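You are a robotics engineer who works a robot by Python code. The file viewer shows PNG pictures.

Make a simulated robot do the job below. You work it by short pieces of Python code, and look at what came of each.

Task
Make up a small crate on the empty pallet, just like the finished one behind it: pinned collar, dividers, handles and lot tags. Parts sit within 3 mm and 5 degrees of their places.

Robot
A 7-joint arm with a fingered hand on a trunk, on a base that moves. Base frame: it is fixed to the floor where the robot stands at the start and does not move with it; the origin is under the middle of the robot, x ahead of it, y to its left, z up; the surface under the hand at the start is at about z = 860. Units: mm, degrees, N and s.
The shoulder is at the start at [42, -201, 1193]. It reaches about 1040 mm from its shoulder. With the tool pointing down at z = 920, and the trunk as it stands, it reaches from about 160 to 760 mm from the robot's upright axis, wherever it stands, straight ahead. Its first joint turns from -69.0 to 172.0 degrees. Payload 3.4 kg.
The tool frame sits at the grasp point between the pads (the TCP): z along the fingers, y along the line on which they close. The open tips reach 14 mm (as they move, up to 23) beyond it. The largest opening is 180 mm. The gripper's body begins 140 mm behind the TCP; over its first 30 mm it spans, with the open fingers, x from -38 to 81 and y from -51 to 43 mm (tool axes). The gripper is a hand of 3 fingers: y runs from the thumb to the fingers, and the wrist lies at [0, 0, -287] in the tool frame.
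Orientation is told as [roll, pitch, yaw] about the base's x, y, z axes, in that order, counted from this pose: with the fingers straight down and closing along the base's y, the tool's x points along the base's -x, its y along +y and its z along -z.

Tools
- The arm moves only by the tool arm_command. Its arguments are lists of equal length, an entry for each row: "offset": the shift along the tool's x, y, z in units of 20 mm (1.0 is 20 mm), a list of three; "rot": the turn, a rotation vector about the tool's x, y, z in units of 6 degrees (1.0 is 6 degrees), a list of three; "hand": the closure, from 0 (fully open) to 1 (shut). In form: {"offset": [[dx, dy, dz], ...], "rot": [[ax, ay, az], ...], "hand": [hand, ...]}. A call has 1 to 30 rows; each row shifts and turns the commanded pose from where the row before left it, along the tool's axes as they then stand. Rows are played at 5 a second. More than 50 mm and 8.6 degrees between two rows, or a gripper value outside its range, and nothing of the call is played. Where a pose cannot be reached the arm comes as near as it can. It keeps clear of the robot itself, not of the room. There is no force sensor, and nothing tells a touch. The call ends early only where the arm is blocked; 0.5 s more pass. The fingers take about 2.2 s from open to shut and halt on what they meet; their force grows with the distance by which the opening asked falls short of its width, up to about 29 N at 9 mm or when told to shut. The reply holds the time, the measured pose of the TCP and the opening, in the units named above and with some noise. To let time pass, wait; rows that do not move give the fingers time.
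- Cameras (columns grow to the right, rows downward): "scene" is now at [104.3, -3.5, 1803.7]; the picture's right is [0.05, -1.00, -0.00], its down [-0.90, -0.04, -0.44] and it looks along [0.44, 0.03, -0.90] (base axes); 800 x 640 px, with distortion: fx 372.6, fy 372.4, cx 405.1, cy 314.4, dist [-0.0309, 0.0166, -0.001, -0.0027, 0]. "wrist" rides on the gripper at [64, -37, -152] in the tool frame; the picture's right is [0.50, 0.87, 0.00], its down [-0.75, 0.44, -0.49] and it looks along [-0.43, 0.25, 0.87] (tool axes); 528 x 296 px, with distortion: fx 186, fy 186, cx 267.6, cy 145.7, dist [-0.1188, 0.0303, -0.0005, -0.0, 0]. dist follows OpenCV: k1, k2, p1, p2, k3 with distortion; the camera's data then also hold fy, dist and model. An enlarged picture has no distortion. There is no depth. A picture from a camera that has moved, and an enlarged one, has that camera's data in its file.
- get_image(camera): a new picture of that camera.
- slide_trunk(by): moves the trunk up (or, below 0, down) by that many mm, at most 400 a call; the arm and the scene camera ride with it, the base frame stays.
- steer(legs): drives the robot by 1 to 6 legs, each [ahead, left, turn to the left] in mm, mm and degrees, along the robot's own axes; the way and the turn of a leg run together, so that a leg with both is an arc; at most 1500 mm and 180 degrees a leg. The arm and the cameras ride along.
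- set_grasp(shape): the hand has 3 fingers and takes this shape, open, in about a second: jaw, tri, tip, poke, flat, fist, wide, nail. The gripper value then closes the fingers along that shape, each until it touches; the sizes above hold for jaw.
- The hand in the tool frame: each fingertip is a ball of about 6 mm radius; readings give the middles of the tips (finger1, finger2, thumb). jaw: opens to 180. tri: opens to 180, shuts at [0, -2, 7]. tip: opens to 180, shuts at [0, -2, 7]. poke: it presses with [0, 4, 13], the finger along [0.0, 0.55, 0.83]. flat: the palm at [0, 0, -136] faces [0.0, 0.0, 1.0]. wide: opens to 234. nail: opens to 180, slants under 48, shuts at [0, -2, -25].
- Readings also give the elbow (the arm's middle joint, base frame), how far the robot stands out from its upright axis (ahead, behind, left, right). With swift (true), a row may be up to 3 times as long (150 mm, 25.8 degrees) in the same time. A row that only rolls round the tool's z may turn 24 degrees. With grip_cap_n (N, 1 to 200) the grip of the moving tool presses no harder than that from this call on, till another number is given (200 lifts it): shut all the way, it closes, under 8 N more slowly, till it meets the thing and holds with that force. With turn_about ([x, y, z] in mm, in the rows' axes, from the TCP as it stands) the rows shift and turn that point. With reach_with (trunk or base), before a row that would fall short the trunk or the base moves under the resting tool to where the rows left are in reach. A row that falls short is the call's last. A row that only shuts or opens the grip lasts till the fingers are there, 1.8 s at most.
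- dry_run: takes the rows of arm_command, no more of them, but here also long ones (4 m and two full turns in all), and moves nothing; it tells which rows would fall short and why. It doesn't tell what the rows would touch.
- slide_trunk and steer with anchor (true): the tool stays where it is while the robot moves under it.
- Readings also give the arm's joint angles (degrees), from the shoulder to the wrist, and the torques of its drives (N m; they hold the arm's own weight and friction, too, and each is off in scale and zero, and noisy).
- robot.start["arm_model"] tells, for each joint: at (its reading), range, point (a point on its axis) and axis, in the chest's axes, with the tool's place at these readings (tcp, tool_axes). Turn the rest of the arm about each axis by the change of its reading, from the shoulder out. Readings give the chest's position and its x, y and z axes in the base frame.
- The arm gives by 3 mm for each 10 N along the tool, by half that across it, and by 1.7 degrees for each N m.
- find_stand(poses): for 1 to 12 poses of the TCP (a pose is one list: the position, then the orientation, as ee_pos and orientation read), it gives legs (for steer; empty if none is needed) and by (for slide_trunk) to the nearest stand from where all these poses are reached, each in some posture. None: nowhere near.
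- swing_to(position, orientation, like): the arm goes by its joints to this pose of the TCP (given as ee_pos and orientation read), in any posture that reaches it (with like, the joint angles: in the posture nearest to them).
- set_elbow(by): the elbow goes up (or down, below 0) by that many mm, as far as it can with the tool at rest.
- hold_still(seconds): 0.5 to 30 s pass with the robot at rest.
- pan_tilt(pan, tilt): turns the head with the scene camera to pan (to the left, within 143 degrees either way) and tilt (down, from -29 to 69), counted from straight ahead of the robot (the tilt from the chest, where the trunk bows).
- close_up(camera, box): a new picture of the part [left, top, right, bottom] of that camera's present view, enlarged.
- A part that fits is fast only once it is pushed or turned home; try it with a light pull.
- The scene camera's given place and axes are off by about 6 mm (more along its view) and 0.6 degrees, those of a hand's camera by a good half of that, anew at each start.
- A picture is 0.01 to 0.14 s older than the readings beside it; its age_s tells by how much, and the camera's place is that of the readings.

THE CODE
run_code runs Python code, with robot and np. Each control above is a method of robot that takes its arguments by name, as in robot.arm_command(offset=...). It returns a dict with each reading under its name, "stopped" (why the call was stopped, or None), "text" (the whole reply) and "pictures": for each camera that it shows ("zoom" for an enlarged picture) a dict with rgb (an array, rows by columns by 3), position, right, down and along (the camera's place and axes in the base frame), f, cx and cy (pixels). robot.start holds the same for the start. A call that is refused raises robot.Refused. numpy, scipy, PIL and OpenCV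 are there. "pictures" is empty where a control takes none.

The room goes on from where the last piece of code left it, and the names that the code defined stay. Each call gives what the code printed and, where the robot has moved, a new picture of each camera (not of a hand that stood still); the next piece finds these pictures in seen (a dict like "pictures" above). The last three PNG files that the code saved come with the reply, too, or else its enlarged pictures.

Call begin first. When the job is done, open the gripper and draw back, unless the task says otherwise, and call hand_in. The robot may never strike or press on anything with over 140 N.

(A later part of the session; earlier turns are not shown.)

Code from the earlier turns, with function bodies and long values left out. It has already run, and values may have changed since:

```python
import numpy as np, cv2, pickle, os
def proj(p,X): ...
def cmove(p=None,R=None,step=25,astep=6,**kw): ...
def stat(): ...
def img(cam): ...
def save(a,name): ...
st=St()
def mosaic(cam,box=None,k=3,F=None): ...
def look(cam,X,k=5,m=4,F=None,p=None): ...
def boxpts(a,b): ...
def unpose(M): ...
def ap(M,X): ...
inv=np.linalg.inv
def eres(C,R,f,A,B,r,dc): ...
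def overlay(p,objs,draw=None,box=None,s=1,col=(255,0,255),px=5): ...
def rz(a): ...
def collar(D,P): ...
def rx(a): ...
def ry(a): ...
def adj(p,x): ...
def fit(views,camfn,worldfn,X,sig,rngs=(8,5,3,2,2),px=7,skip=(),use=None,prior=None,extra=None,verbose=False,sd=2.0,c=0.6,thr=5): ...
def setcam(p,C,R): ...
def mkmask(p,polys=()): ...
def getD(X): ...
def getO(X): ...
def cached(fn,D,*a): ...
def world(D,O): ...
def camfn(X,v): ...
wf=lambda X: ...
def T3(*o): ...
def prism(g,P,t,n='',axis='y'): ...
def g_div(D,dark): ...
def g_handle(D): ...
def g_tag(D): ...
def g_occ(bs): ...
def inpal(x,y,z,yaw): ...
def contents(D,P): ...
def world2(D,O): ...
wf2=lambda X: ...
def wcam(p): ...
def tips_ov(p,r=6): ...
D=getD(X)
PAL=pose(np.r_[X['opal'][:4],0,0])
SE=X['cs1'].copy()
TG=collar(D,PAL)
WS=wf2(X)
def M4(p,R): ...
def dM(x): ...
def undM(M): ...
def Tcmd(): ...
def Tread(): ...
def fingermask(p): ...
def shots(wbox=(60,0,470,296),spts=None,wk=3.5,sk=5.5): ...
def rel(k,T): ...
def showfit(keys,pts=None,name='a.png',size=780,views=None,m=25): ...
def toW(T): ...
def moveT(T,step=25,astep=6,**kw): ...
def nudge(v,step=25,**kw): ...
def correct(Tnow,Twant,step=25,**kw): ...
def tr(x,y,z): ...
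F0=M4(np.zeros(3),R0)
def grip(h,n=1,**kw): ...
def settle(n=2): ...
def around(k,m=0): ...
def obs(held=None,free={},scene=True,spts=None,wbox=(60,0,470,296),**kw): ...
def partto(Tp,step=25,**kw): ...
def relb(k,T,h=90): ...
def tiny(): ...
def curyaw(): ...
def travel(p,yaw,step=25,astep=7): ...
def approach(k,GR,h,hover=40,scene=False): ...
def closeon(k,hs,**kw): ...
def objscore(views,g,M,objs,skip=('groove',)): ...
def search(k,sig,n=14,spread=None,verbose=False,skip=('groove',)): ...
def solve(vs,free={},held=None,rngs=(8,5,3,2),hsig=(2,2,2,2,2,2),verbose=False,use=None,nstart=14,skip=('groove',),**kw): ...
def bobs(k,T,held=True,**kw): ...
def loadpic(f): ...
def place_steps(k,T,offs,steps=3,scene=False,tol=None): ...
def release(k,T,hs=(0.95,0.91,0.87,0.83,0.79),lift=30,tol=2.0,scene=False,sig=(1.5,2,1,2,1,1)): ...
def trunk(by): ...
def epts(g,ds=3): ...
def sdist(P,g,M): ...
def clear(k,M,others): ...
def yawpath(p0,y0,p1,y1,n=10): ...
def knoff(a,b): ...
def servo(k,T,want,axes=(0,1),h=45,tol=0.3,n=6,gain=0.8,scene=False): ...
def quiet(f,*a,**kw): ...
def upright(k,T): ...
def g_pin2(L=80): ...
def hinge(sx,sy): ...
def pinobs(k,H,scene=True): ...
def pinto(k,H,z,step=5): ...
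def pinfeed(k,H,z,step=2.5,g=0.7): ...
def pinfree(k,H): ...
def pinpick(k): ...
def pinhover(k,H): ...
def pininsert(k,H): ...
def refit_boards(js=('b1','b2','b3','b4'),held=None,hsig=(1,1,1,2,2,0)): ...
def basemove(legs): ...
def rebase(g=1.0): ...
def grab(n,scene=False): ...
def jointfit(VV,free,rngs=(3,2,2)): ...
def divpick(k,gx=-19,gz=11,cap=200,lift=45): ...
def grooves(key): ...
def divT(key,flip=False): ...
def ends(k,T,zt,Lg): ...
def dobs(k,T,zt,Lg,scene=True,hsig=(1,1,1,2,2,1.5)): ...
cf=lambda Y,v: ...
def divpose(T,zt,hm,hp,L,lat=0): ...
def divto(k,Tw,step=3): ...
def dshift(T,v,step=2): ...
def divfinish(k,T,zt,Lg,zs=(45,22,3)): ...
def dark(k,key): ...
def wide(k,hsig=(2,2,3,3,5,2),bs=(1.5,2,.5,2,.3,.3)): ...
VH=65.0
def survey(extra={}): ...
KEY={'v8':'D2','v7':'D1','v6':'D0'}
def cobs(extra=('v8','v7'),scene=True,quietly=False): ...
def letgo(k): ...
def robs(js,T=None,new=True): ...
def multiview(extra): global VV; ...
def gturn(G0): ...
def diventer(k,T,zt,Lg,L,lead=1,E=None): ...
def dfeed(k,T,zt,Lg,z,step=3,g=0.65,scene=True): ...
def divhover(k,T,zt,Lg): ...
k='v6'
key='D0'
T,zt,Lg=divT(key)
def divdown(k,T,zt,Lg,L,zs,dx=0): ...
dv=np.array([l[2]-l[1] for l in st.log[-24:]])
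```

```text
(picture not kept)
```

```python
import os, inspect
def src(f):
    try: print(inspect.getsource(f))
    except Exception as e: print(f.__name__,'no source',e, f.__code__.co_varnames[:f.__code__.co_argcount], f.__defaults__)
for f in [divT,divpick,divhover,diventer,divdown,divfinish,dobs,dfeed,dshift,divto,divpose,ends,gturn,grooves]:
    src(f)
```

```text
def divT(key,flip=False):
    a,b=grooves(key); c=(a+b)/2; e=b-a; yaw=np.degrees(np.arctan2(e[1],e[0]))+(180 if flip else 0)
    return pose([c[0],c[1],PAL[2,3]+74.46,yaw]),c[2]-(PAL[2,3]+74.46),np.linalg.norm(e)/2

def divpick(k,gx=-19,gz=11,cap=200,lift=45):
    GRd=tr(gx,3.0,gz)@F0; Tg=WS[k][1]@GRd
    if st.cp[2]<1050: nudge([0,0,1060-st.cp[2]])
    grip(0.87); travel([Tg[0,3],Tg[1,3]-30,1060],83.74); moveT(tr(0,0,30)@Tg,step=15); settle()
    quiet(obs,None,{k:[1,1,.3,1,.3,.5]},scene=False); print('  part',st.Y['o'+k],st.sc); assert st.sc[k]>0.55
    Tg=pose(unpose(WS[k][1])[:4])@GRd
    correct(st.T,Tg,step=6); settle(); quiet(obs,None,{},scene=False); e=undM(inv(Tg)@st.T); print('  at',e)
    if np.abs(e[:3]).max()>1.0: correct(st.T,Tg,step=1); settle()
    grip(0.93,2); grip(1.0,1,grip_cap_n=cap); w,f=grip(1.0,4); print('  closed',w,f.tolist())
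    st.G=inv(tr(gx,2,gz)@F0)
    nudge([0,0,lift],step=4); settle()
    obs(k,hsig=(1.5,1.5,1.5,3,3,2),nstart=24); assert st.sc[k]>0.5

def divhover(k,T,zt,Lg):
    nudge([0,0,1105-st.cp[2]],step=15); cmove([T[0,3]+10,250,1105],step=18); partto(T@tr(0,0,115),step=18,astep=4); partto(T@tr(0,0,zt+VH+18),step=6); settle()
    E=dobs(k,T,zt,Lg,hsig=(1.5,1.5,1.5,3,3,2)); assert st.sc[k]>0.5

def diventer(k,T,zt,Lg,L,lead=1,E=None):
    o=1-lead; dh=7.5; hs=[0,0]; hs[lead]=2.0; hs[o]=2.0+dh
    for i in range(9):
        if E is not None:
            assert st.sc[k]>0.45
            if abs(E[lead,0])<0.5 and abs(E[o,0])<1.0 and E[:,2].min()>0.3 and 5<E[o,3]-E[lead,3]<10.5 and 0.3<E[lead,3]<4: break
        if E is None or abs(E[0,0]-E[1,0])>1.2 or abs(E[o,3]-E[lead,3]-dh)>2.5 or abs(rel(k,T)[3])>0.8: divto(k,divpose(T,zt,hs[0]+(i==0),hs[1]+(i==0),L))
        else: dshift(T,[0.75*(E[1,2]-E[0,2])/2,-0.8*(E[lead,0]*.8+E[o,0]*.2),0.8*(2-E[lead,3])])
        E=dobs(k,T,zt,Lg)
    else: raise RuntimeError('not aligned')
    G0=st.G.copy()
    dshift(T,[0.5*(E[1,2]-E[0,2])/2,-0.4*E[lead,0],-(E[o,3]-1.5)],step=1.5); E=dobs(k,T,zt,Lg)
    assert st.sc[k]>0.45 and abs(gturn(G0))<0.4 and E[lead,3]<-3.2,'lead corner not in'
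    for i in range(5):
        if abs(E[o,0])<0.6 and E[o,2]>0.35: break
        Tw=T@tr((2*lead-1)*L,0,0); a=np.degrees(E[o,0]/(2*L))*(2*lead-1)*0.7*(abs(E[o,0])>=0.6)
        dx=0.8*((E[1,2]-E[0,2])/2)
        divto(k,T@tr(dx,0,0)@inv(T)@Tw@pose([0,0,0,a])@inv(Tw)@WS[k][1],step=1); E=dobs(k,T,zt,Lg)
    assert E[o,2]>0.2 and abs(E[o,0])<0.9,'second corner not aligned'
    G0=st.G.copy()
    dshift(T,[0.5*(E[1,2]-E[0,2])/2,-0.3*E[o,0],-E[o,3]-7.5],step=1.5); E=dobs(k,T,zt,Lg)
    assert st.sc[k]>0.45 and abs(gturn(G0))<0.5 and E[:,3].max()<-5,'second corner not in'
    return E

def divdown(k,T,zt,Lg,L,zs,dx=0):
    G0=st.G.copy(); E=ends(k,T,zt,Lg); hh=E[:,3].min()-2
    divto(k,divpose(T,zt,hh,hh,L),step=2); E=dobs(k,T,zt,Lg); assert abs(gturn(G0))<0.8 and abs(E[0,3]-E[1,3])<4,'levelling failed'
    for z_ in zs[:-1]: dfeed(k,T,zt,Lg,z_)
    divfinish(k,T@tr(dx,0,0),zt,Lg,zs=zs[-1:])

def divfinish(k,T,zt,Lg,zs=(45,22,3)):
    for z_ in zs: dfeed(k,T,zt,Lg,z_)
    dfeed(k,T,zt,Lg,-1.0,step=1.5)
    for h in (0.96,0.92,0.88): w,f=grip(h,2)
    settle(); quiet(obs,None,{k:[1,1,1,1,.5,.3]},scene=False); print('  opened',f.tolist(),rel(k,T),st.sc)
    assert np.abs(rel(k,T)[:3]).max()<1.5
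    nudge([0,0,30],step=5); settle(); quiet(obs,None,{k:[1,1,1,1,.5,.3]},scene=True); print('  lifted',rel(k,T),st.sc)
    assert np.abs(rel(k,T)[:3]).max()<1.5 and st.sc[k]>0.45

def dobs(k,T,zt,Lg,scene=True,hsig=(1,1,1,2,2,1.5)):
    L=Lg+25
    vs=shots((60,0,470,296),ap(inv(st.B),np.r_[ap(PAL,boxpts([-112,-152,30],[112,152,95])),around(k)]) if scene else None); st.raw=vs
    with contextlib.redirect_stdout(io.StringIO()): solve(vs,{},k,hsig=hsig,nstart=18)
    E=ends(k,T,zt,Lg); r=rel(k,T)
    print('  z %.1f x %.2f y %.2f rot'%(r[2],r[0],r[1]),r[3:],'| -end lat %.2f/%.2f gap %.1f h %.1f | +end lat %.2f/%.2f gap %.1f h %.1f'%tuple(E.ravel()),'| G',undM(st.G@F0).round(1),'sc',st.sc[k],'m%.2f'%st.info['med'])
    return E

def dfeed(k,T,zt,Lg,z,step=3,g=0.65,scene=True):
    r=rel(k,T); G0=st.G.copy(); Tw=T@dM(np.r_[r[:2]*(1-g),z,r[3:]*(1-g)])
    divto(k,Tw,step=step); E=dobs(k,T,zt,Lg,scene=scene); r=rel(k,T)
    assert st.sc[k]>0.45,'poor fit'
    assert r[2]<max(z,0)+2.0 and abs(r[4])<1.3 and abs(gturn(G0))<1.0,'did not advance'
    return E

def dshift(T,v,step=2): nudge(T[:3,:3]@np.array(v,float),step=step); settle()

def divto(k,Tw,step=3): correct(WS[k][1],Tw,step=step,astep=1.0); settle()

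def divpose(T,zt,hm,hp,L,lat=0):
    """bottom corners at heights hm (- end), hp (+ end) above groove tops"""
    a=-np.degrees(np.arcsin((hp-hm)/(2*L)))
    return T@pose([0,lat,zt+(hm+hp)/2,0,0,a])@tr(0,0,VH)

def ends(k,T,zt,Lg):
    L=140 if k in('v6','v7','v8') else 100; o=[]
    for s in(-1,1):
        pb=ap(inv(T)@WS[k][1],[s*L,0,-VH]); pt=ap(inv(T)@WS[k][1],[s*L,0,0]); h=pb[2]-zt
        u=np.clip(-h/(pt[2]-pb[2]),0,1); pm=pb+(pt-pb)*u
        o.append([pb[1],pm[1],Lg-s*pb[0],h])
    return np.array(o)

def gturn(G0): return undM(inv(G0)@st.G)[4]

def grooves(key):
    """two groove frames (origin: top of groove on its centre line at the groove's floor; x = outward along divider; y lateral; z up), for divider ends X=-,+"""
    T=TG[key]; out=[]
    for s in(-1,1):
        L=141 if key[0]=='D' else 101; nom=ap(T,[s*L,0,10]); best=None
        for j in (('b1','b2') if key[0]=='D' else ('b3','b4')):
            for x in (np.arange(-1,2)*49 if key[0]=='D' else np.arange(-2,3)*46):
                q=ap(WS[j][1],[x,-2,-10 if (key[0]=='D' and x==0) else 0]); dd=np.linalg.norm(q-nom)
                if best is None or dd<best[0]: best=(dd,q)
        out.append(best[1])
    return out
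at 1134 s; pictures: none, as the robot has not moved
```

```python
print(D)
for k in WS: print(k,unpose(WS[k][1]).round(2) , np.round(WS[k][0].E.reshape(-1,3).min(0),1),np.round(WS[k][0].E.reshape(-1,3).max(0),1))
for k in TG: print(k,unpose(TG[k]).round(2), undM(inv(PAL)@TG[k]).round(2))
print({k:v for k,v in st.r.items() if k not in('text','pictures')})
```

```text
{'PD': 219.7507009768439, 'PW': 299.79832604025097, 'DD': 191.04754149262365, 'DW': 270.8915782884611, 'dh': 7.1653698689836265, 'pt': 10.705040485050533, 'LL': 266.0, 'LS': 186.0, 'T': 14.0, 'H': 90.0, 'gw': 5.0, 'gd': 5.0, 'gpl': 46.0, 'gps': 49.0, 'nw': 62.0, 'nd': 10.0, 'pw': 31.951446969543174, 'pz': 0.4922109511832112, 'plt': 1.8861612268627066, 'pe': 0.0, 'tbt': 2.710487482868591, 'tb0': 4.0, 'tb1': 28.0, 'tbl': 10.0, 'kl': 288.0, 'ks': 208.0, 'ky': 1.0, 'kzl1': 46.40368650293728, 'kzl0': 86.0, 'kzs1': 4.1882324600183845, 'kzs0': 45.0, 'kro': 7.445417938356203, 'kri': 4.827099741080511, 'hy': 5.535358326097871, 'hw': 70.0, 'hb': 9.0, 'hz1': 17.80434989594154, 'hz0': 51.600704107604784, 'hbb': 7.283754111876667, 'phr': 7.942828399230898, 'phc': -0.08018801410055369, 'phh': 10.091067500780534, 'pl': 45.0, 'psr': 2.925706737384698, 'mz': 90.0, 'mpz': 101.60644250538974, 'vLd': 280.04218622686653, 'vLl': 200.08478917157754, 'vH': 65.08449594628922, 'vt': 3.8900414095236466, 'vsw': 5.7592663066849905, 'vsd': 33.96254109893919, 'vc': 1.8091089320591687, 'veh': 14.0, 'vew': 25.470983902679908, 'vbc': 2.1162707242361547, 'ved': 23.0, 'vel': 24.5, 'Hc': 15.69688193083213, 'Hti': 2.698989551377227, 'Hto': 2.6863019863706503, 'He': 25.918875383043783, 'Htl': 3.8189803423494477, 'Ht': 9.612207995052913, 'HL': 59.297286833407014, 'Hzl': 13.883162819270892, 'Hzo': 35.75293071154595, 'Hzi': 14.366904902807336, 'tW':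 60.0, 'tt': 1.593786732630822, 'tH': 66.46267844195592, 'mvz': 74.46008068139923, 'mhz': 90.95064071155386, 'mtz': 109.04527716776566, 'mty': 8.499706589981605}
pal [493.98   5.39 905.66  -6.28  -0.01  -0.01] [-109.9 -149.9  -10.7] [109.9 149.9   7.2]
b1 [ 478.38 -137.7   995.31  173.75    0.03   -0.01] [-111.5   -7.  -100. ] [111.5   9.7   0. ]
b2 [509.97 147.08 995.48  -6.44   0.21   0.  ] [-111.5   -7.  -100. ] [111.5   9.7   0. ]
b4 [597.05  -5.74 995.43 -96.43   0.05   0.01] [-151.5   -7.  -100. ] [151.5  12.5   0. ]
mod [837.99  66.42 905.53 -18.68   0.05  -0.01] [-109.9 -149.9  -10.7] [109.9 149.9   7.2]
mN [740.38  99.35 995.52  71.32  -0.01  -0.05] [-151.5   -7.  -100. ] [151.5  12.5   0. ]
mF [ 935.53   33.37  995.55 -108.68    0.01    0.05] [-151.5   -7.  -100. ] [151.5  12.5   0. ]
mL [883.75 201.82 995.65 -18.68   0.05  -0.01] [-111.5   -7.  -100. ] [111.5   9.7   0. ]
mR [792.15 -69.11 995.42 161.32  -0.05   0.01] [-111.5   -7.  -100. ] [111.5   9.7   0. ]
mp-1-1 [ 693.3   -36.76 1007.    -18.68    0.05   -0.01] [ -8.1  -8.1 -45. ] [8.1 8.1 1.5]
mp-11 [ 785.55  236.07 1007.24  -18.68    0.05   -0.01] [ -8.1  -8.1 -45. ] [8.1 8.1 1.5]
mp1-1 [ 890.35 -103.38 1007.04  -18.68    0.05   -0.01] [ -8.1  -8.1 -45. ] [8.1 8.1 1.5]
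mp11 [ 982.59  169.45 1007.28  -18.68    0.05   -0.01] [ -8.1  -8.1 -45. ] [8.1 8.1 1.5]
v1 [422.72 365.56 931.93  83.73  -0.05  -0.06] [-100.    -1.9  -65.1] [100.    1.9  14. ]
v2 [458.53 361.57 931.99  83.74  -0.03  -0.05] [-100.    -1.9  -65.1] [100.    1.9  14. ]
v3 [494.32 357.6  932.02  83.74   0.    -0.04] [-100.    -1.9  -65.1] [100.    1.9  14. ]
v4 [530.1  353.62 932.04  83.73  -0.01  -0.02] [-100.    -1.9  -65.1] [100.    1.9  14. ]
v5 [565.9  349.66 932.    83.71  -0.03  -0.02] [-100.    -1.9  -65.1] [100.    1.9  14. ]
v6 [445.16  10.29 979.85  83.64   0.01  -0.05] [-140.    -1.9  -65.1] [140.    1.9  14. ]
v7 [493.86   5.19 980.    83.68  -0.02  -0.04] [-140.    -1.9  -65.1] [140.    1.9  14. ]
h1 [ 368.72 -217.36  903.9    83.8    -0.06    0.  ] [-29.6 -10.5 -35.8] [29.6 25.9  0. ]
t1 [ 350.02 -389.29  933.02   83.78   -0.01    0.11] [-30.   -0.8 -66.5] [30.   0.8  0. ]
h2 [ 359.98 -296.86  903.83   83.73   -0.05   -0.  ] [-29.6 -10.5 -35.8] [29.6 25.9  0. ]
t2 [ 341.26 -468.77  933.09   83.65   -0.07   -0.  ] [-30.   -0.8 -66.5] [30.   0.8  0. ]
mD0 [791.54  82.06 979.99  71.32  -0.01  -0.05] [-140.    -1.9  -65.1] [140.    1.9  14. ]
mD1 [837.96  66.37 979.99  71.32  -0.01  -0.05] [-140.    -1.9  -65.1] [140.    1.9  14. ]
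mD2 [884.38  50.67 980.    71.32  -0.01  -0.05] [-140.    -1.9  -65.1] [140.    1.9  14. ]
mV0 [808.49 -20.79 979.92 -18.68   0.05  -0.01] [-100.    -1.9  -65.1] [100.    1.9  14. ]
mV1 [823.23  22.79 979.96 -18.68   0.05  -0.01] [-100.    -1.9  -65.1] [100.    1.9  14. ]
mV2 [837.96  66.37 979.99 -18.68   0.05  -0.01] [-100.    -1.9  -65.1] [100.    1.9  14. ]
mV3 [852.69 109.94 980.03 -18.68   0.05  -0.01] [-100.    -1.9  -65.1] [100.    1.9  14. ]
mV4 [867.43 153.52 980.07 -18.68   0.05  -0.01] [-100.    -1.9  -65.1] [100.    1.9  14. ]
mHL [883.75 201.82 996.6  -18.68   0.05  -0.01] [-29.6 -10.5 -35.8] [29.6 25.9  0. ]
mHR [792.15 -69.11 996.37 161.32  -0.05   0.01] [-29.6 -10.5 -35.8] [29.6 25.9  0. ]
mTN [ 732.32  102.05 1014.56   71.32   -0.01   -0.05] [-30.   -0.8 -66.5] [30.   0.8  0. ]
mTF [ 943.57   30.63 1014.6  -108.68    0.01    0.05] [-30.   -0.8 -66.5] [30.   0.8  0. ]
Traceback (most recent call last):
  File "code113", line 2, in <module>
    for k in WS: print(k,unpose(WS[k][1]).round(2) , np.round(WS[k][0].E.reshape(-1,3).min(0),1),np.round(WS[k][0].E.reshape(-1,3).max(0),1))
                                                              ~~~~~~~~~~~~~~~~~~~~~~~~~~~~^^^
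ValueError: zero-size array to reduction operation minimum which has no identity
at 1134 s; pictures: none, as the robot has not moved
```

```python
print([k for k in WS])
for k in TG: print(k,unpose(TG[k]).round(2), undM(inv(PAL)@TG[k]).round(2))
print({k:v for k,v in st.r.items() if k not in('text','pictures')})
nudge([0,0,1085-st.cp[2]],step=10); settle()
stat()
p=look('scene',boxpts([370,-170,900],[1000,260,1020]),k=4)
save(p['rgb'],'a.png')
```

```text
['pal', 'b1', 'b2', 'b4', 'mod', 'mN', 'mF', 'mL', 'mR', 'mp-1-1', 'mp-11', 'mp1-1', 'mp11', 'v1', 'v2', 'v3', 'v4', 'v5', 'v6', 'v7', 'h1', 't1', 'h2', 't2', 'mD0', 'mD1', 'mD2', 'mV0', 'mV1', 'mV2', 'mV3', 'mV4', 'mHL', 'mHR', 'mTN', 'mTF', 'occ', 'b3', 'v8', 'pin1', 'pin2', 'pin3', 'pin4']
N [391.5   16.61 995.68  83.74   0.     0.  ] [-103.    0.   90.    0.    0.   90.]
F [596.27  -5.86 995.68 -96.26   0.     0.  ] [103.  -0.  90.   0.   0. -90.]
L [509.48 147.53 995.68  -6.26   0.     0.  ] [ -0. 143.  90.   0.   0.   0.]
R [ 478.29 -136.77  995.68  173.74    0.      0.  ] [  -0. -143.   90.    0.    0.  180.]
D0 [445.18  10.72 980.14  83.74   0.     0.  ] [-49.     0.    74.46   0.     0.    90.  ]
D1 [493.88   5.38 980.14  83.74   0.     0.  ] [-0.    0.   74.46  0.    0.   90.  ]
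D2 [542.59   0.03 980.14  83.74   0.     0.  ] [49.   -0.   74.46  0.    0.   90.  ]
V0 [483.85 -86.07 980.14  -6.26   0.     0.  ] [ -0.   -92.    74.46   0.     0.     0.  ]
V1 [488.87 -40.35 980.14  -6.26   0.     0.  ] [ -0.   -46.    74.46   0.     0.     0.  ]
V2 [493.88   5.38 980.14  -6.26   0.     0.  ] [-0.    0.   74.46  0.    0.    0.  ]
V3 [498.9   51.1  980.14  -6.26   0.     0.  ] [-0.   46.   74.46  0.    0.    0.  ]
V4 [503.92  96.83 980.14  -6.26   0.     0.  ] [-0.   92.   74.46  0.    0.    0.  ]
HL [509.48 147.53 996.64  -6.26   0.     0.  ] [ -0.   143.    90.95   0.     0.     0.  ]
HR [ 478.29 -136.77  996.64  173.74    0.      0.  ] [  -0.   -143.     90.95    0.      0.    180.  ]
TN [ 383.05   17.54 1014.73   83.74    0.      0.  ] [-111.5     0.    109.05    0.      0.     90.  ]
TF [ 604.72   -6.78 1014.73  -96.26    0.      0.  ] [111.5    0.   109.05   0.     0.   -90.  ]
{'stopped': None, 't': 1134.2, 'ee_pos': [441.4, -10.0, 1015.1], 'orientation': [3.1, -3.2, 85.4], 'grip_width': 21.0, 'shape': 'jaw', 'fingertips': [[14.2, 8.9, 6.6], [-15.1, 9.0, 7.7], [0.1, -17.1, 7.5]], 'joint angles': [88.0, 69.5, -82.5, 113.2, -85.2, 94.4, 48.3], 'joint torques': [19.41, 0.49, 13.32, -0.29, 0.92, -0.16, -0.05], 'elbow': [219.6, -290.9, 1273.0], "joints allow a turn about the tool's z of": [120.0, -220.0], 'trunk travel left (down, up)': [-384.0, 159.0], 'robot x, y, heading': [29.1, 259.2, -0.2], 'stands out': [520.0, 275.0, 257.0, 632.0], 'chest position': [40.3, 256.0, 1276.3], 'chest axes': [[0.9997, -0.003, -0.0228], [0.0031, 1.0, 0.0053], [0.0228, -0.0054, 0.9997]], 'head pan, tilt': [2.9, 64.0]}
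pos [ 442.3   -9.9 1085.4] ori [2.9, -3.1, 85.5] meas-cmd [-0.15  0.88  0.4 ] w 21.0 J [93.2, 68.1, -78.1, 111.4, -80.0, 102.3, 49.3] T [20.02, -0.13, 12.97, -1.35, 0.89, -0.14, -0.03]
at 1137 s; pictures: scene, wrist, a.png
```

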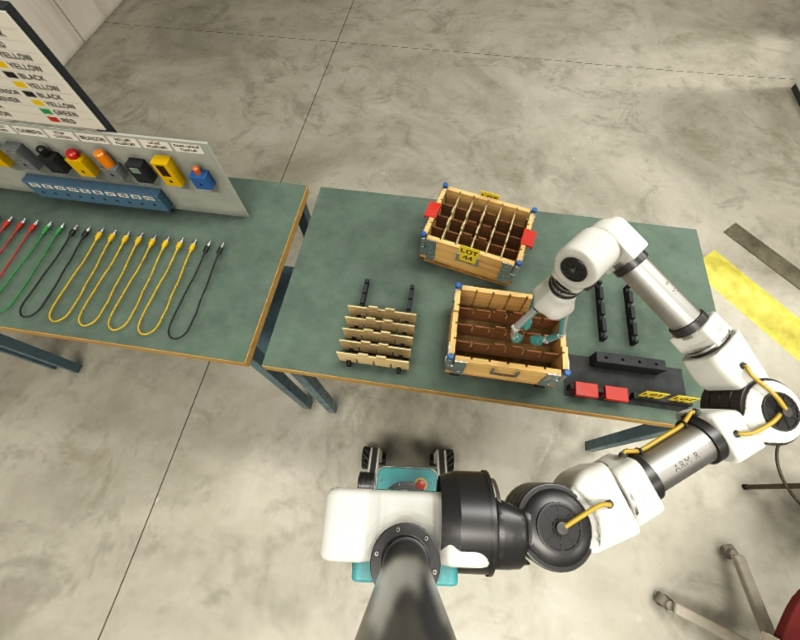

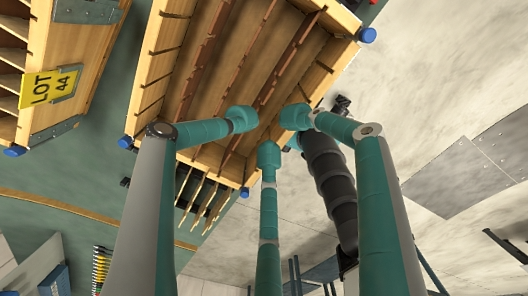

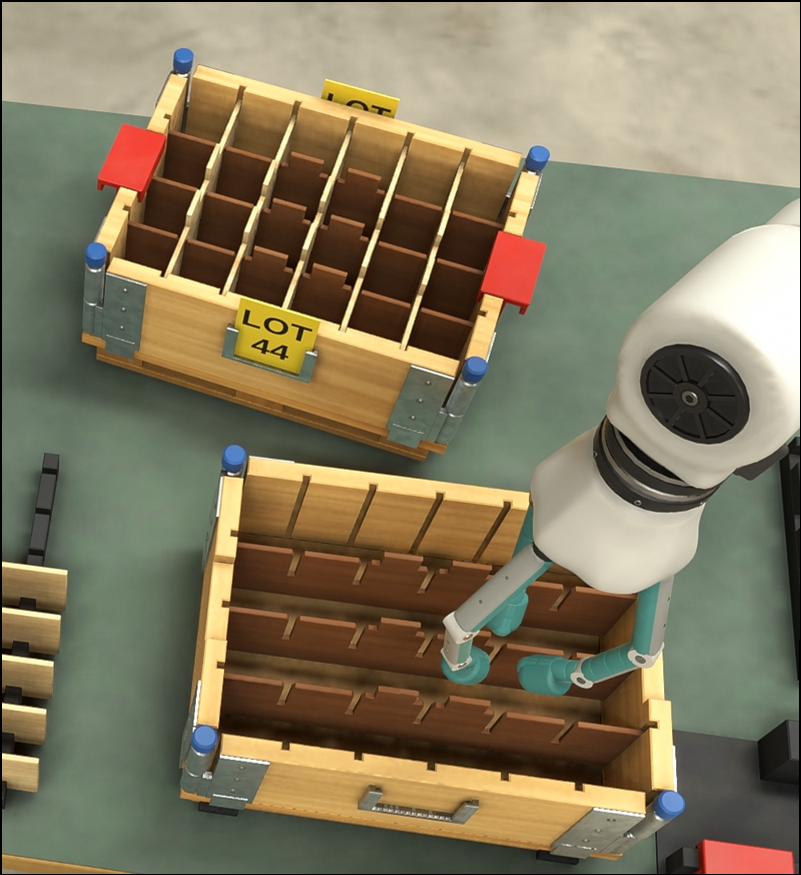

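```python
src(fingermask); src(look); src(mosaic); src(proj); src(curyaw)
pw=mosaic('wrist',[130,70,400,220],k=4); save(pw['rgb'],'a.png')
Tt=Tread()
ps=look('scene',ap(Tt,boxpts([-70,-70,-70],[70,60,20])),k=6,p=adj(img('scene'),SE)); save(ps['rgb'],'b.png')
print(pw['rgb'].shape,ps['rgb'].shape,pw.keys())
for f in st.r['fingertips']:
    print(proj(pw,ap(Tt,f)),proj(adj(ps,SE),ap(Tt,f)))
```

```text
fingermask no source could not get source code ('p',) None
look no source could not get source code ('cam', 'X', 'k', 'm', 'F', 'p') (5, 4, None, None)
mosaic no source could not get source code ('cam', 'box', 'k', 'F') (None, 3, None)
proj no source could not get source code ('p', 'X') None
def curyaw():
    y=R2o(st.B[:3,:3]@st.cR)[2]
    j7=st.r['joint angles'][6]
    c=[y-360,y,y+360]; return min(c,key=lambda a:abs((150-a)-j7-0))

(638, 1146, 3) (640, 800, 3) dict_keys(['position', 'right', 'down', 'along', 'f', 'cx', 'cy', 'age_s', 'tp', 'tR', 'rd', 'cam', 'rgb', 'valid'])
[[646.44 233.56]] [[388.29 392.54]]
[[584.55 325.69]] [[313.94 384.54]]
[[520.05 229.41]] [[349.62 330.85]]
at 1137 s; pictures: a.png, b.png
```

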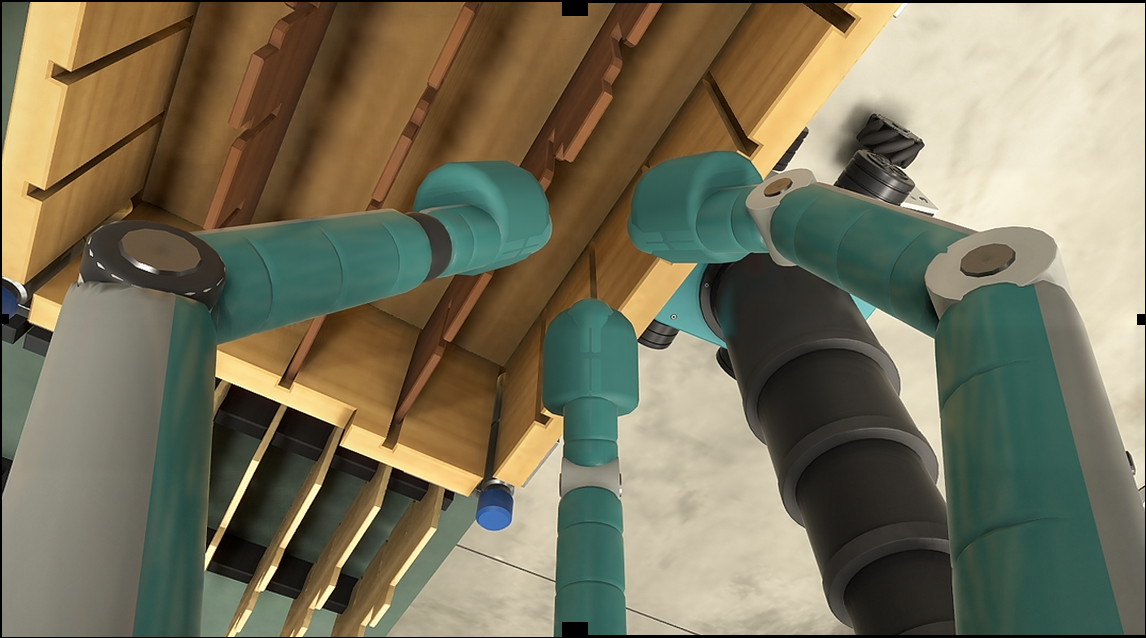

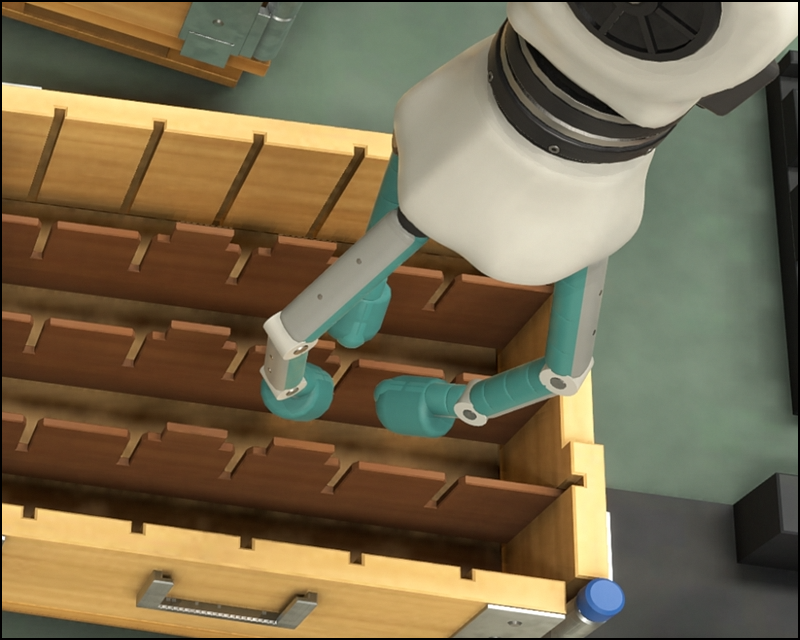

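```python
KEY.update({'v5':'V0','v4':'V1','v3':'V2','v2':'V3','v1':'V4'})
k='v5'; T,zt,Lg=divT(KEY[k],flip=True); print(unpose(T),zt,Lg,undM(inv(PAL)@T))
divpick(k,gx=-24.5,gz=14)
showfit([k])
```

```text
[484.37 -85.92 980.14 173.74   0.     0.  ] 15.241829426154482 101.00385087937771 [  0.5  -91.79  74.46   0.     0.   180.  ]

  part [-0.02 -0.    0.07 -0.03 -0.07  0.02] {'v5': np.float64(0.86)}

  at [ 1.18 -0.01 -0.24  0.24 -0.18  0.24]
  closed 4.3 [[3.9, 4.3, 7.5], [-4.9, 3.7, 6.3], [0.4, -6.5, 5.4]]
fit med 0.21 inl 0.90 true-cmd [-0.81  1.54 -1.62 -0.41  0.16  0.17] {'v5': ' w:n267/inl0.88 s:n162/inl0.94'}
  score {'v5': np.float64(0.8)}
  G [-24.62  -2.33  11.88   2.88   1.06   1.22]
at 1156 s; pictures: scene, wrist, a.png
```

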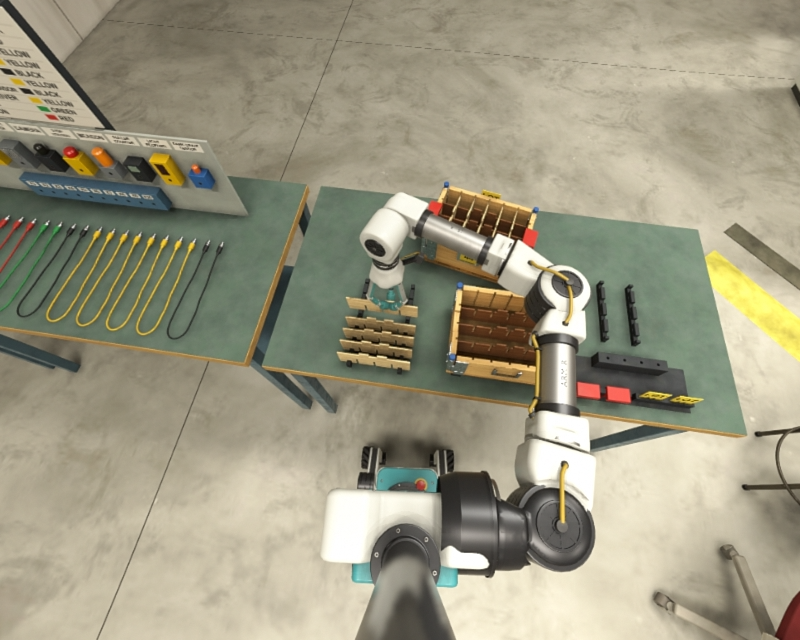

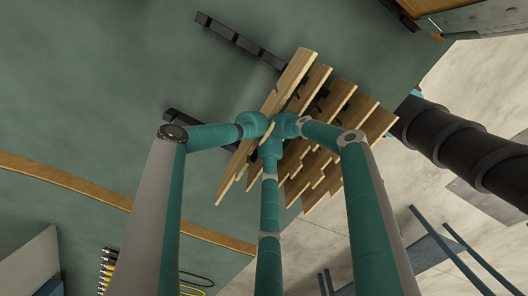

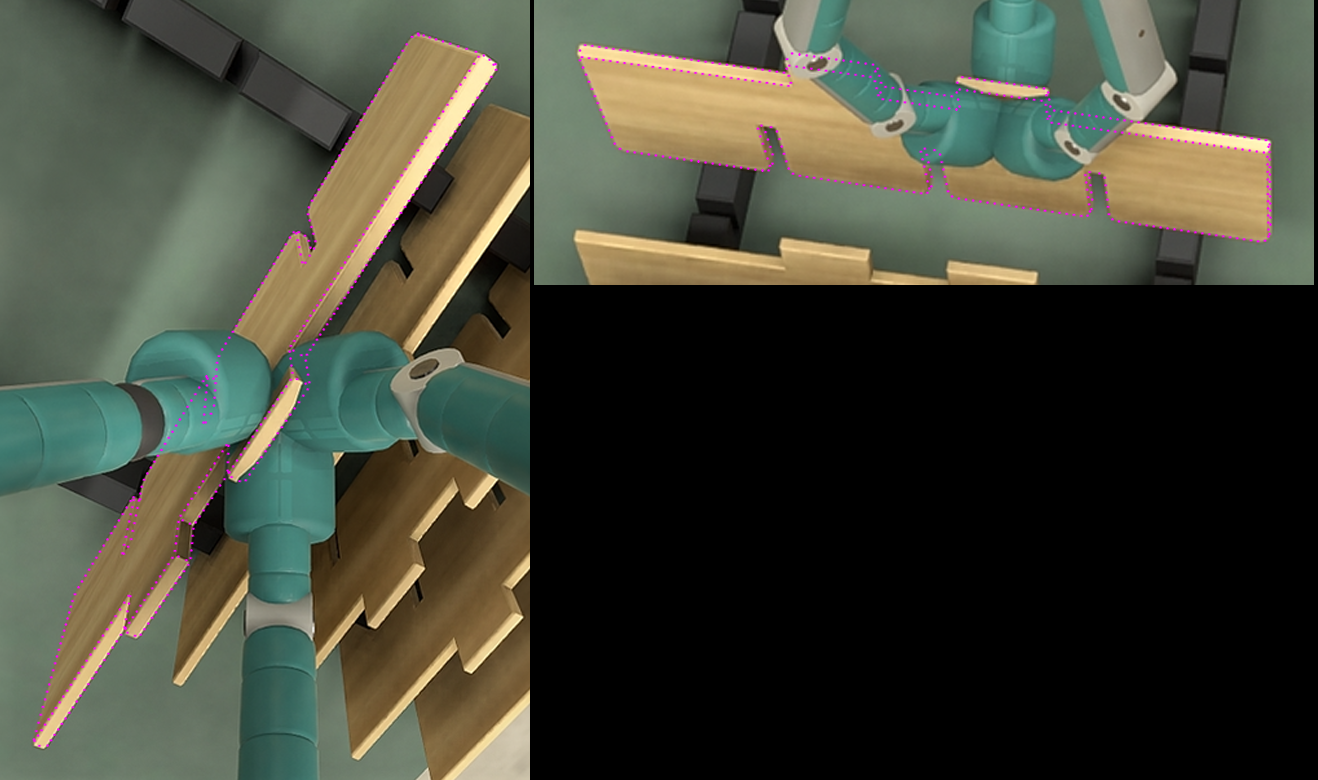

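```python
def lhover(k,T,zt,Lg):
    nudge([0,0,1105-st.cp[2]],step=15); travel([510,230,1105],173.74,step=18,astep=4.5)
    partto(T@tr(0,0,115),step=18,astep=4); partto(T@tr(0,0,zt+VH+15),step=6); settle()
    E=dobs(k,T,zt,Lg,hsig=(1.5,1.5,1.5,3,3,2)); assert st.sc[k]>0.5
    return E
E=lhover(k,T,zt,Lg); stat(); showfit([k,'b3','b4','v6','v7','v8'])
```

```text
z 96.7 x 0.44 y -1.31 rot [-0.19  0.41 -0.48] | -end lat -0.69/-0.69 gap 1.0 h 17.2 | +end lat -2.36/-2.36 gap 1.0 h 15.7 | G [-24.6  -2.6  12.    3.3   1.5   1.7] sc 0.8 m0.20
pos [ 509.4  -89.3 1087.4] ori [3.2, -1.1, 175.0] meas-cmd [0.44 0.54 0.5 ] w 4.3 J [92.8, 66.4, -78.5, 98.1, -89.6, 105.8, -53.6] T [22.14, -0.09, 13.98, -0.94, 0.89, -0.06, -0.03]
at 1171 s; pictures: scene, wrist, a.png
```

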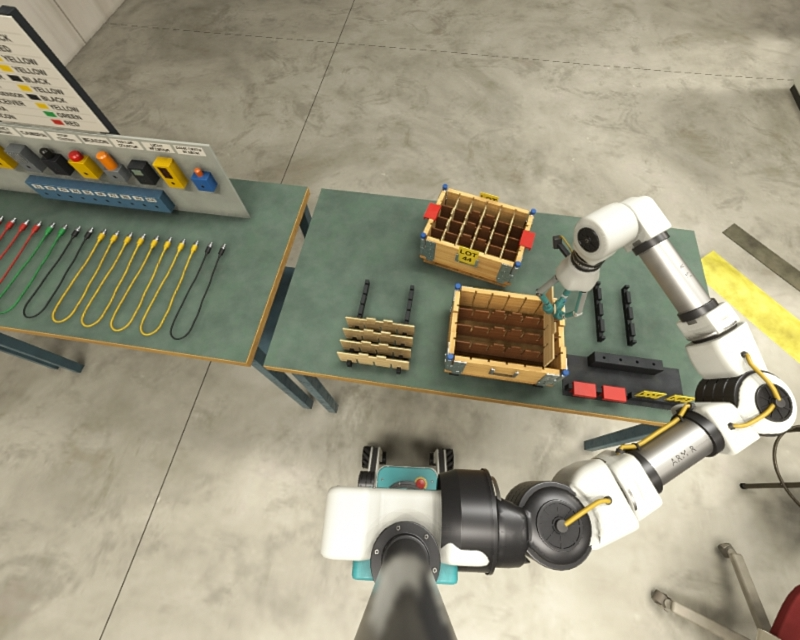

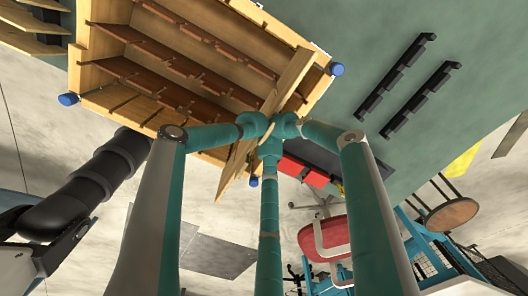

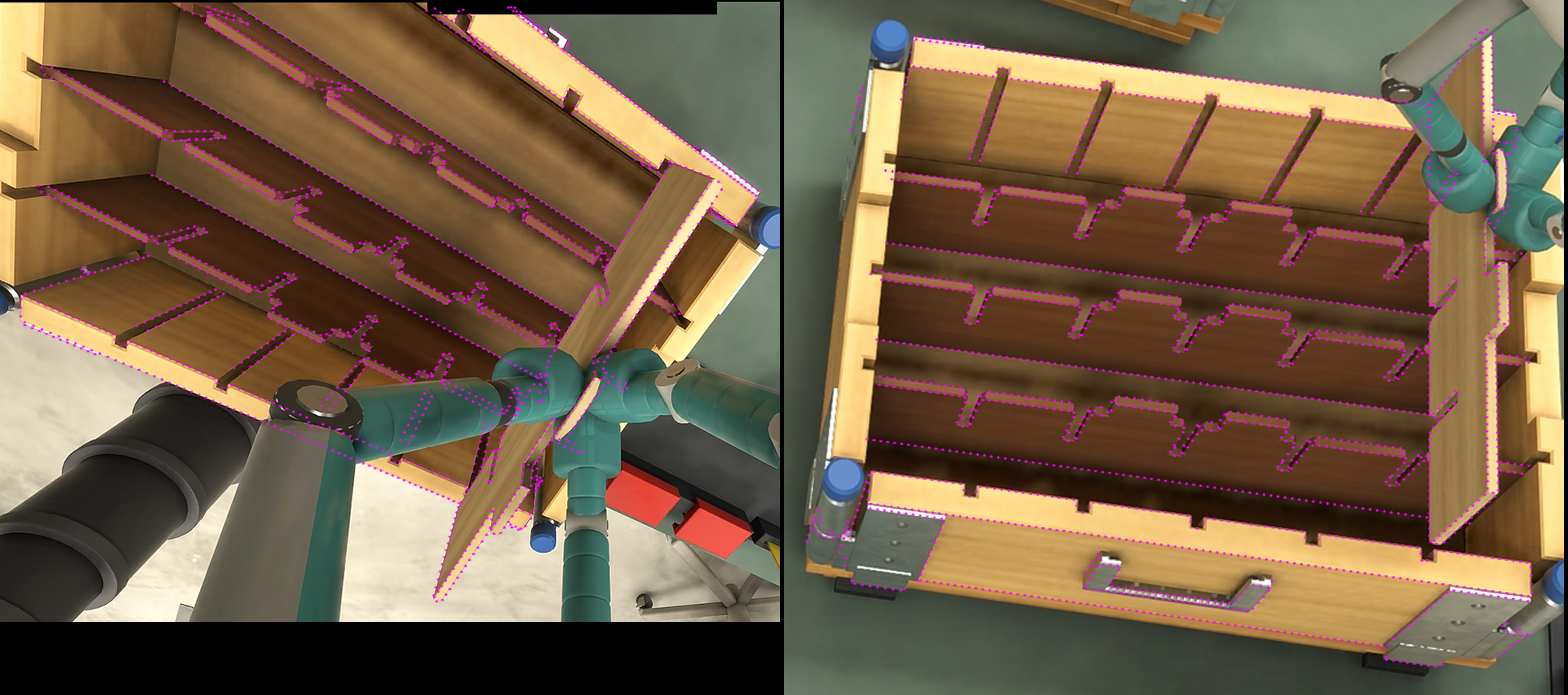

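```python
E=diventer(k,T,zt,Lg,100,lead=1); showfit([k,'b3','b4'])
```

```text
z 87.7 x 2.71 y -0.21 rot [0.02 2.01 0.02] | -end lat -0.23/-0.23 gap 1.5 h 11.0 | +end lat -0.14/-0.14 gap 0.6 h 4.0 | G [-24.6  -2.7  11.9   3.3   1.5   1.7] sc 0.78 m0.20
  z 85.6 x 2.68 y -0.47 rot [0.04 2.   0.01] | -end lat -0.44/-0.44 gap 1.5 h 8.9 | +end lat -0.40/-0.40 gap 0.7 h 1.9 | G [-24.7  -2.7  11.9   3.3   1.5   1.7] sc 0.8 m0.20
  z 78.3 x 2.07 y 0.04 rot [ 0.03  1.96 -0.01] | -end lat 0.10/0.10 gap 0.9 h 1.5 | +end lat 0.05/0.05 gap 1.2 h -5.3 | G [-24.6  -2.7  11.9   3.3   1.5   1.8] sc 0.77 m0.21
  z 69.3 x 2.28 y -0.09 rot [0.05 2.07 0.01] | -end lat -0.05/-0.05 gap 1.0 h -7.3 | +end lat -0.02/-0.03 gap 1.1 h -14.5 | G [-24.7  -2.7  11.8   3.3   1.6   1.8] sc 0.79 m0.21
at 1180 s; pictures: scene, wrist, a.png
```

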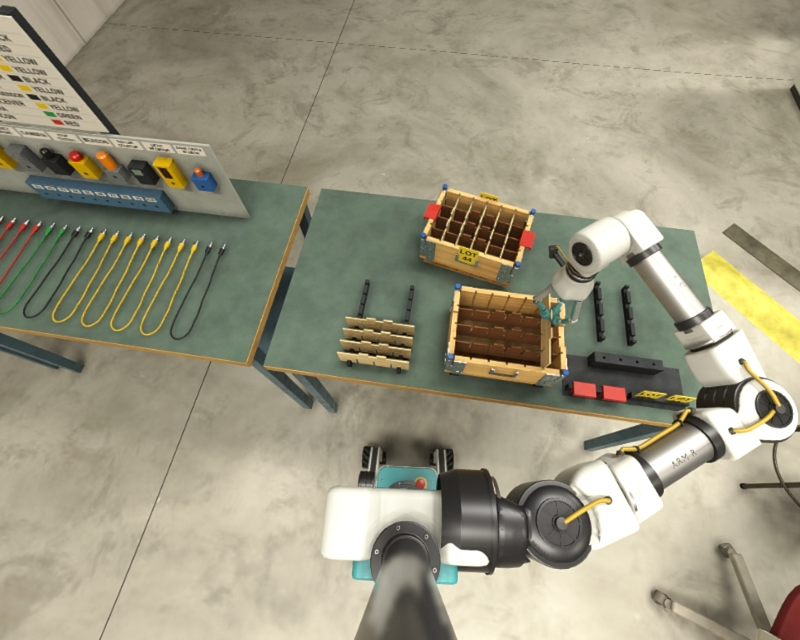

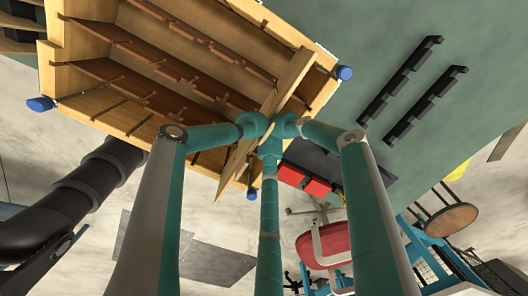

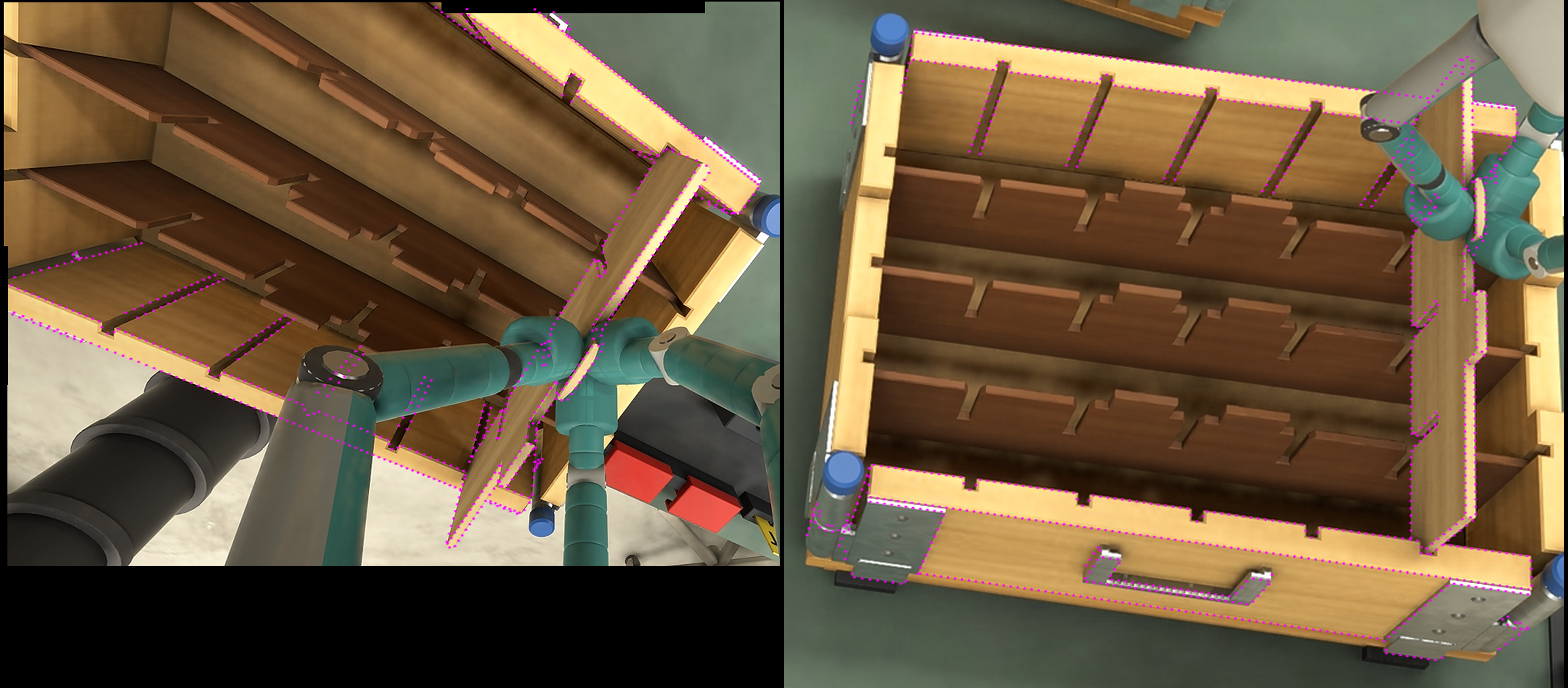

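```python
for j in ('v6','v7','v8'): print(j,undM(inv(PAL)@WS[j][1]))
def ldown(k,T,zt,Lg,zs):
    G0=st.G.copy(); E=ends(k,T,zt,Lg); hh=E[:,3].min()-2
    divto(k,divpose(T,zt,hh,hh,100),step=2); E=dobs(k,T,zt,Lg); assert abs(gturn(G0))<0.8 and abs(E[0,3]-E[1,3])<4,'levelling failed'
    xd=np.mean([(inv(T)@WS[j][1])[0,3] for j in ('v6','v7','v8')]); Td=T@tr(0.6*xd,0,0)
    z0=undM(st.G@F0)[2]
    for z_ in zs:
        dfeed(k,Td,zt,Lg,z_,step=3 if z_>33 or z_<20 else 2); assert abs(undM(st.G@F0)[2]-z0)<1.0,'slipped'
    return Td
Td=ldown(k,T,zt,Lg,(48,35,27,15,4)); showfit([k,'v6','v7','v8'])
```

```text
v6 [-48.97  -0.44  74.17   0.05  -0.03  89.9 ]
v7 [-0.01 -0.19 74.32  0.02 -0.05 89.95]
v8 [49.38 -0.18 74.27 -0.04 -0.09 89.94]
  z 63.2 x 0.21 y 0.34 rot [-0.06  0.39 -0.02] | -end lat 0.31/0.32 gap 0.8 h -16.4 | +end lat 0.25/0.27 gap 1.2 h -17.7 | G [-24.6  -2.7  11.8   3.6   1.6   1.8] sc 0.77 m0.21
  z 48.3 x 0.43 y 0.02 rot [-0.07 -0.01 -0.1 ] | -end lat 0.11/0.15 gap 1.4 h -31.9 | +end lat -0.23/-0.19 gap 0.6 h -31.9 | G [-24.6  -2.8  11.8   3.6   1.7   1.9] sc 0.78 m0.21
  z 35.2 x -0.24 y 0.30 rot [-0.66  0.31 -0.13] | -end lat -0.22/0.30 gap 0.4 h -44.5 | +end lat -0.69/-0.16 gap 1.6 h -45.6 | G [-24.5  -2.8  12.    4.2   2.    1.9] sc 0.79 m0.21
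  z 27.7 x -0.05 y 0.57 rot [-1.1  -0.32  0.02] | -end lat -0.72/0.30 gap 1.3 h -53.1 | +end lat -0.63/0.37 gap 0.7 h -52.0 | G [-24.5  -3.   11.7   5.1   1.4   1.8] sc 0.82 m0.23
  z 15.0 x 0.41 y 0.39 rot [-0.42  0.13  0.01] | -end lat -0.11/0.37 gap 1.3 h -65.0 | +end lat -0.06/0.42 gap 0.7 h -65.4 | G [-24.5  -2.9  11.9   4.8   1.8   1.8] sc 0.81 m0.22
  z 3.6 x -0.12 y 0.42 rot [-0.22  0.03  0.03] | -end lat 0.12/0.37 gap 0.8 h -76.6 | +end lat 0.23/0.48 gap 1.2 h -76.7 | G [-24.7  -2.8  12.    5.1   1.7   1.8] sc 0.85 m0.27
at 1194 s; pictures: scene, wrist, a.png
```

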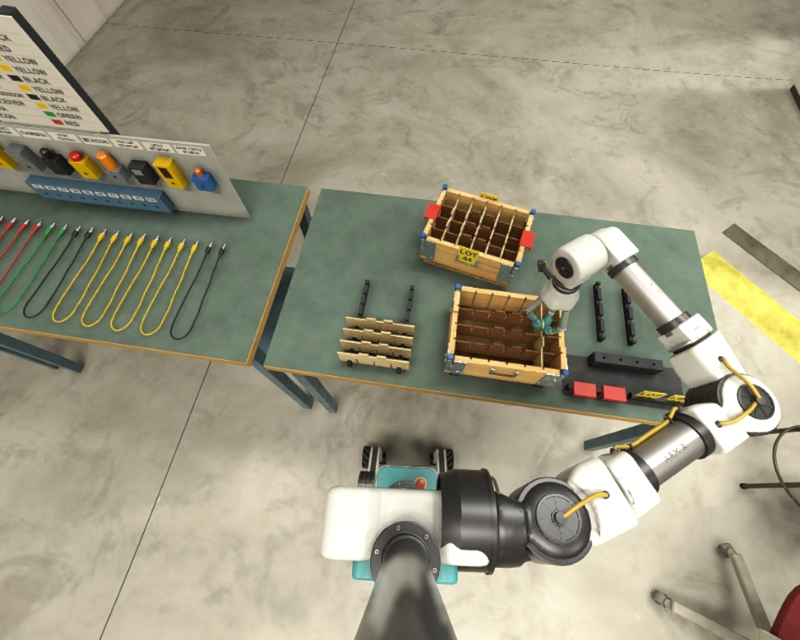

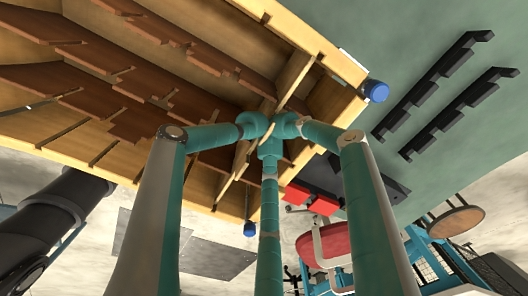

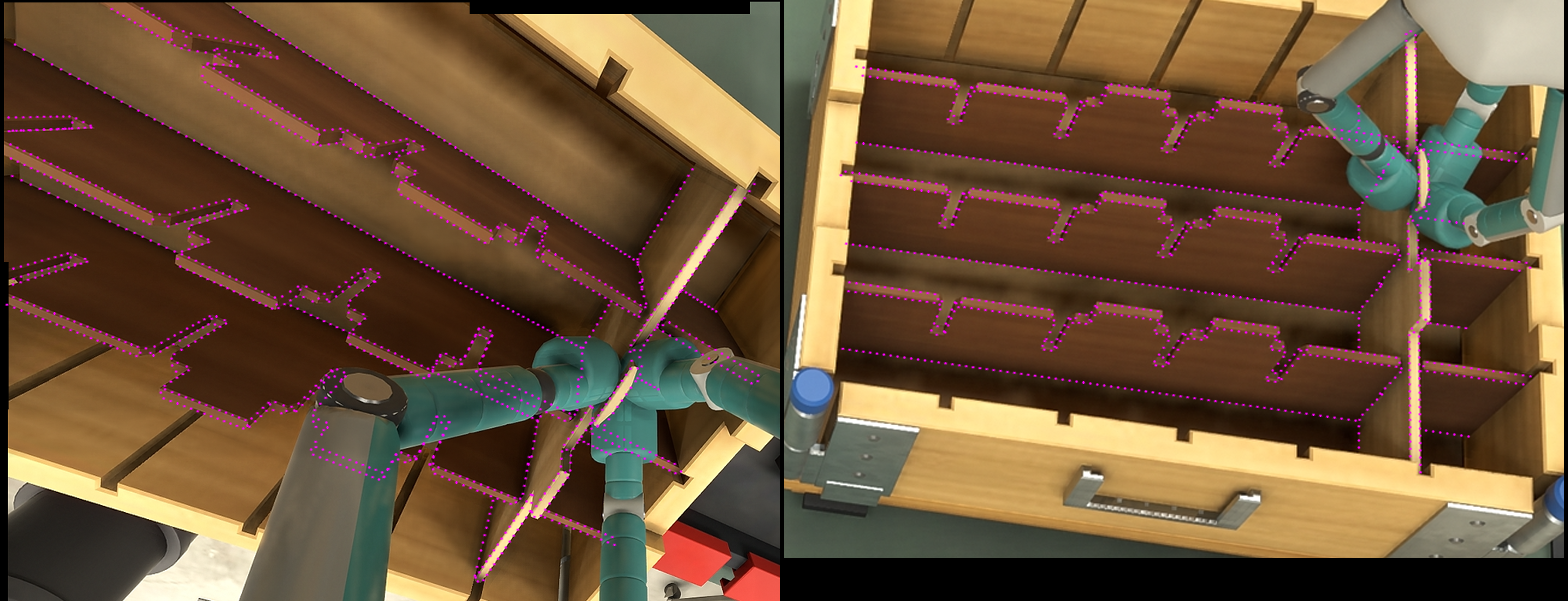

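```python
def lrelease(k,T,hs=(0.96,0.92),lift=30,tol=1.5):
    r0=rel(k,T)
    grip(hs[0],2); cmove(st.cp+T[:3,:3]@np.array([0,1.2,0]),None,2); 
    for h in hs[1:]: w,f=grip(h,2)
    settle(); WS[k]=(WS[k][0],T.copy()); quiet(obs,None,{k:[1,1,max(1,r0[2]*.6),1,.5,.3]},scene=True); print('  opened',f.tolist(),rel(k,T),st.sc)
    assert np.abs(rel(k,T)[:2]).max()<tol and rel(k,T)[2]<r0[2]+0.7 and st.sc[k]>0.45
    nudge([0,0,lift],step=5); settle(); quiet(obs,None,{k:[1,1,1.5,1,.5,.3]},scene=True); print('  lifted',rel(k,T),st.sc)
    assert np.abs(rel(k,T)[:3]).max()<tol and st.sc[k]>0.45
lrelease(k,T); showfit([k,'v6','v7','v8'])
```

```text
opened [[7.0, 5.6, 6.8], [-8.5, 6.4, 6.6], [0.8, -10.8, 5.4]] [ 0.32  0.41  0.04 -0.   -0.03  0.01] {'v5': np.float64(0.86)}

  lifted [ 0.32  0.46 -0.01 -0.75 -0.04  0.01] {'v5': np.float64(0.86)}
at 1200 s; pictures: scene, wrist, a.png
```

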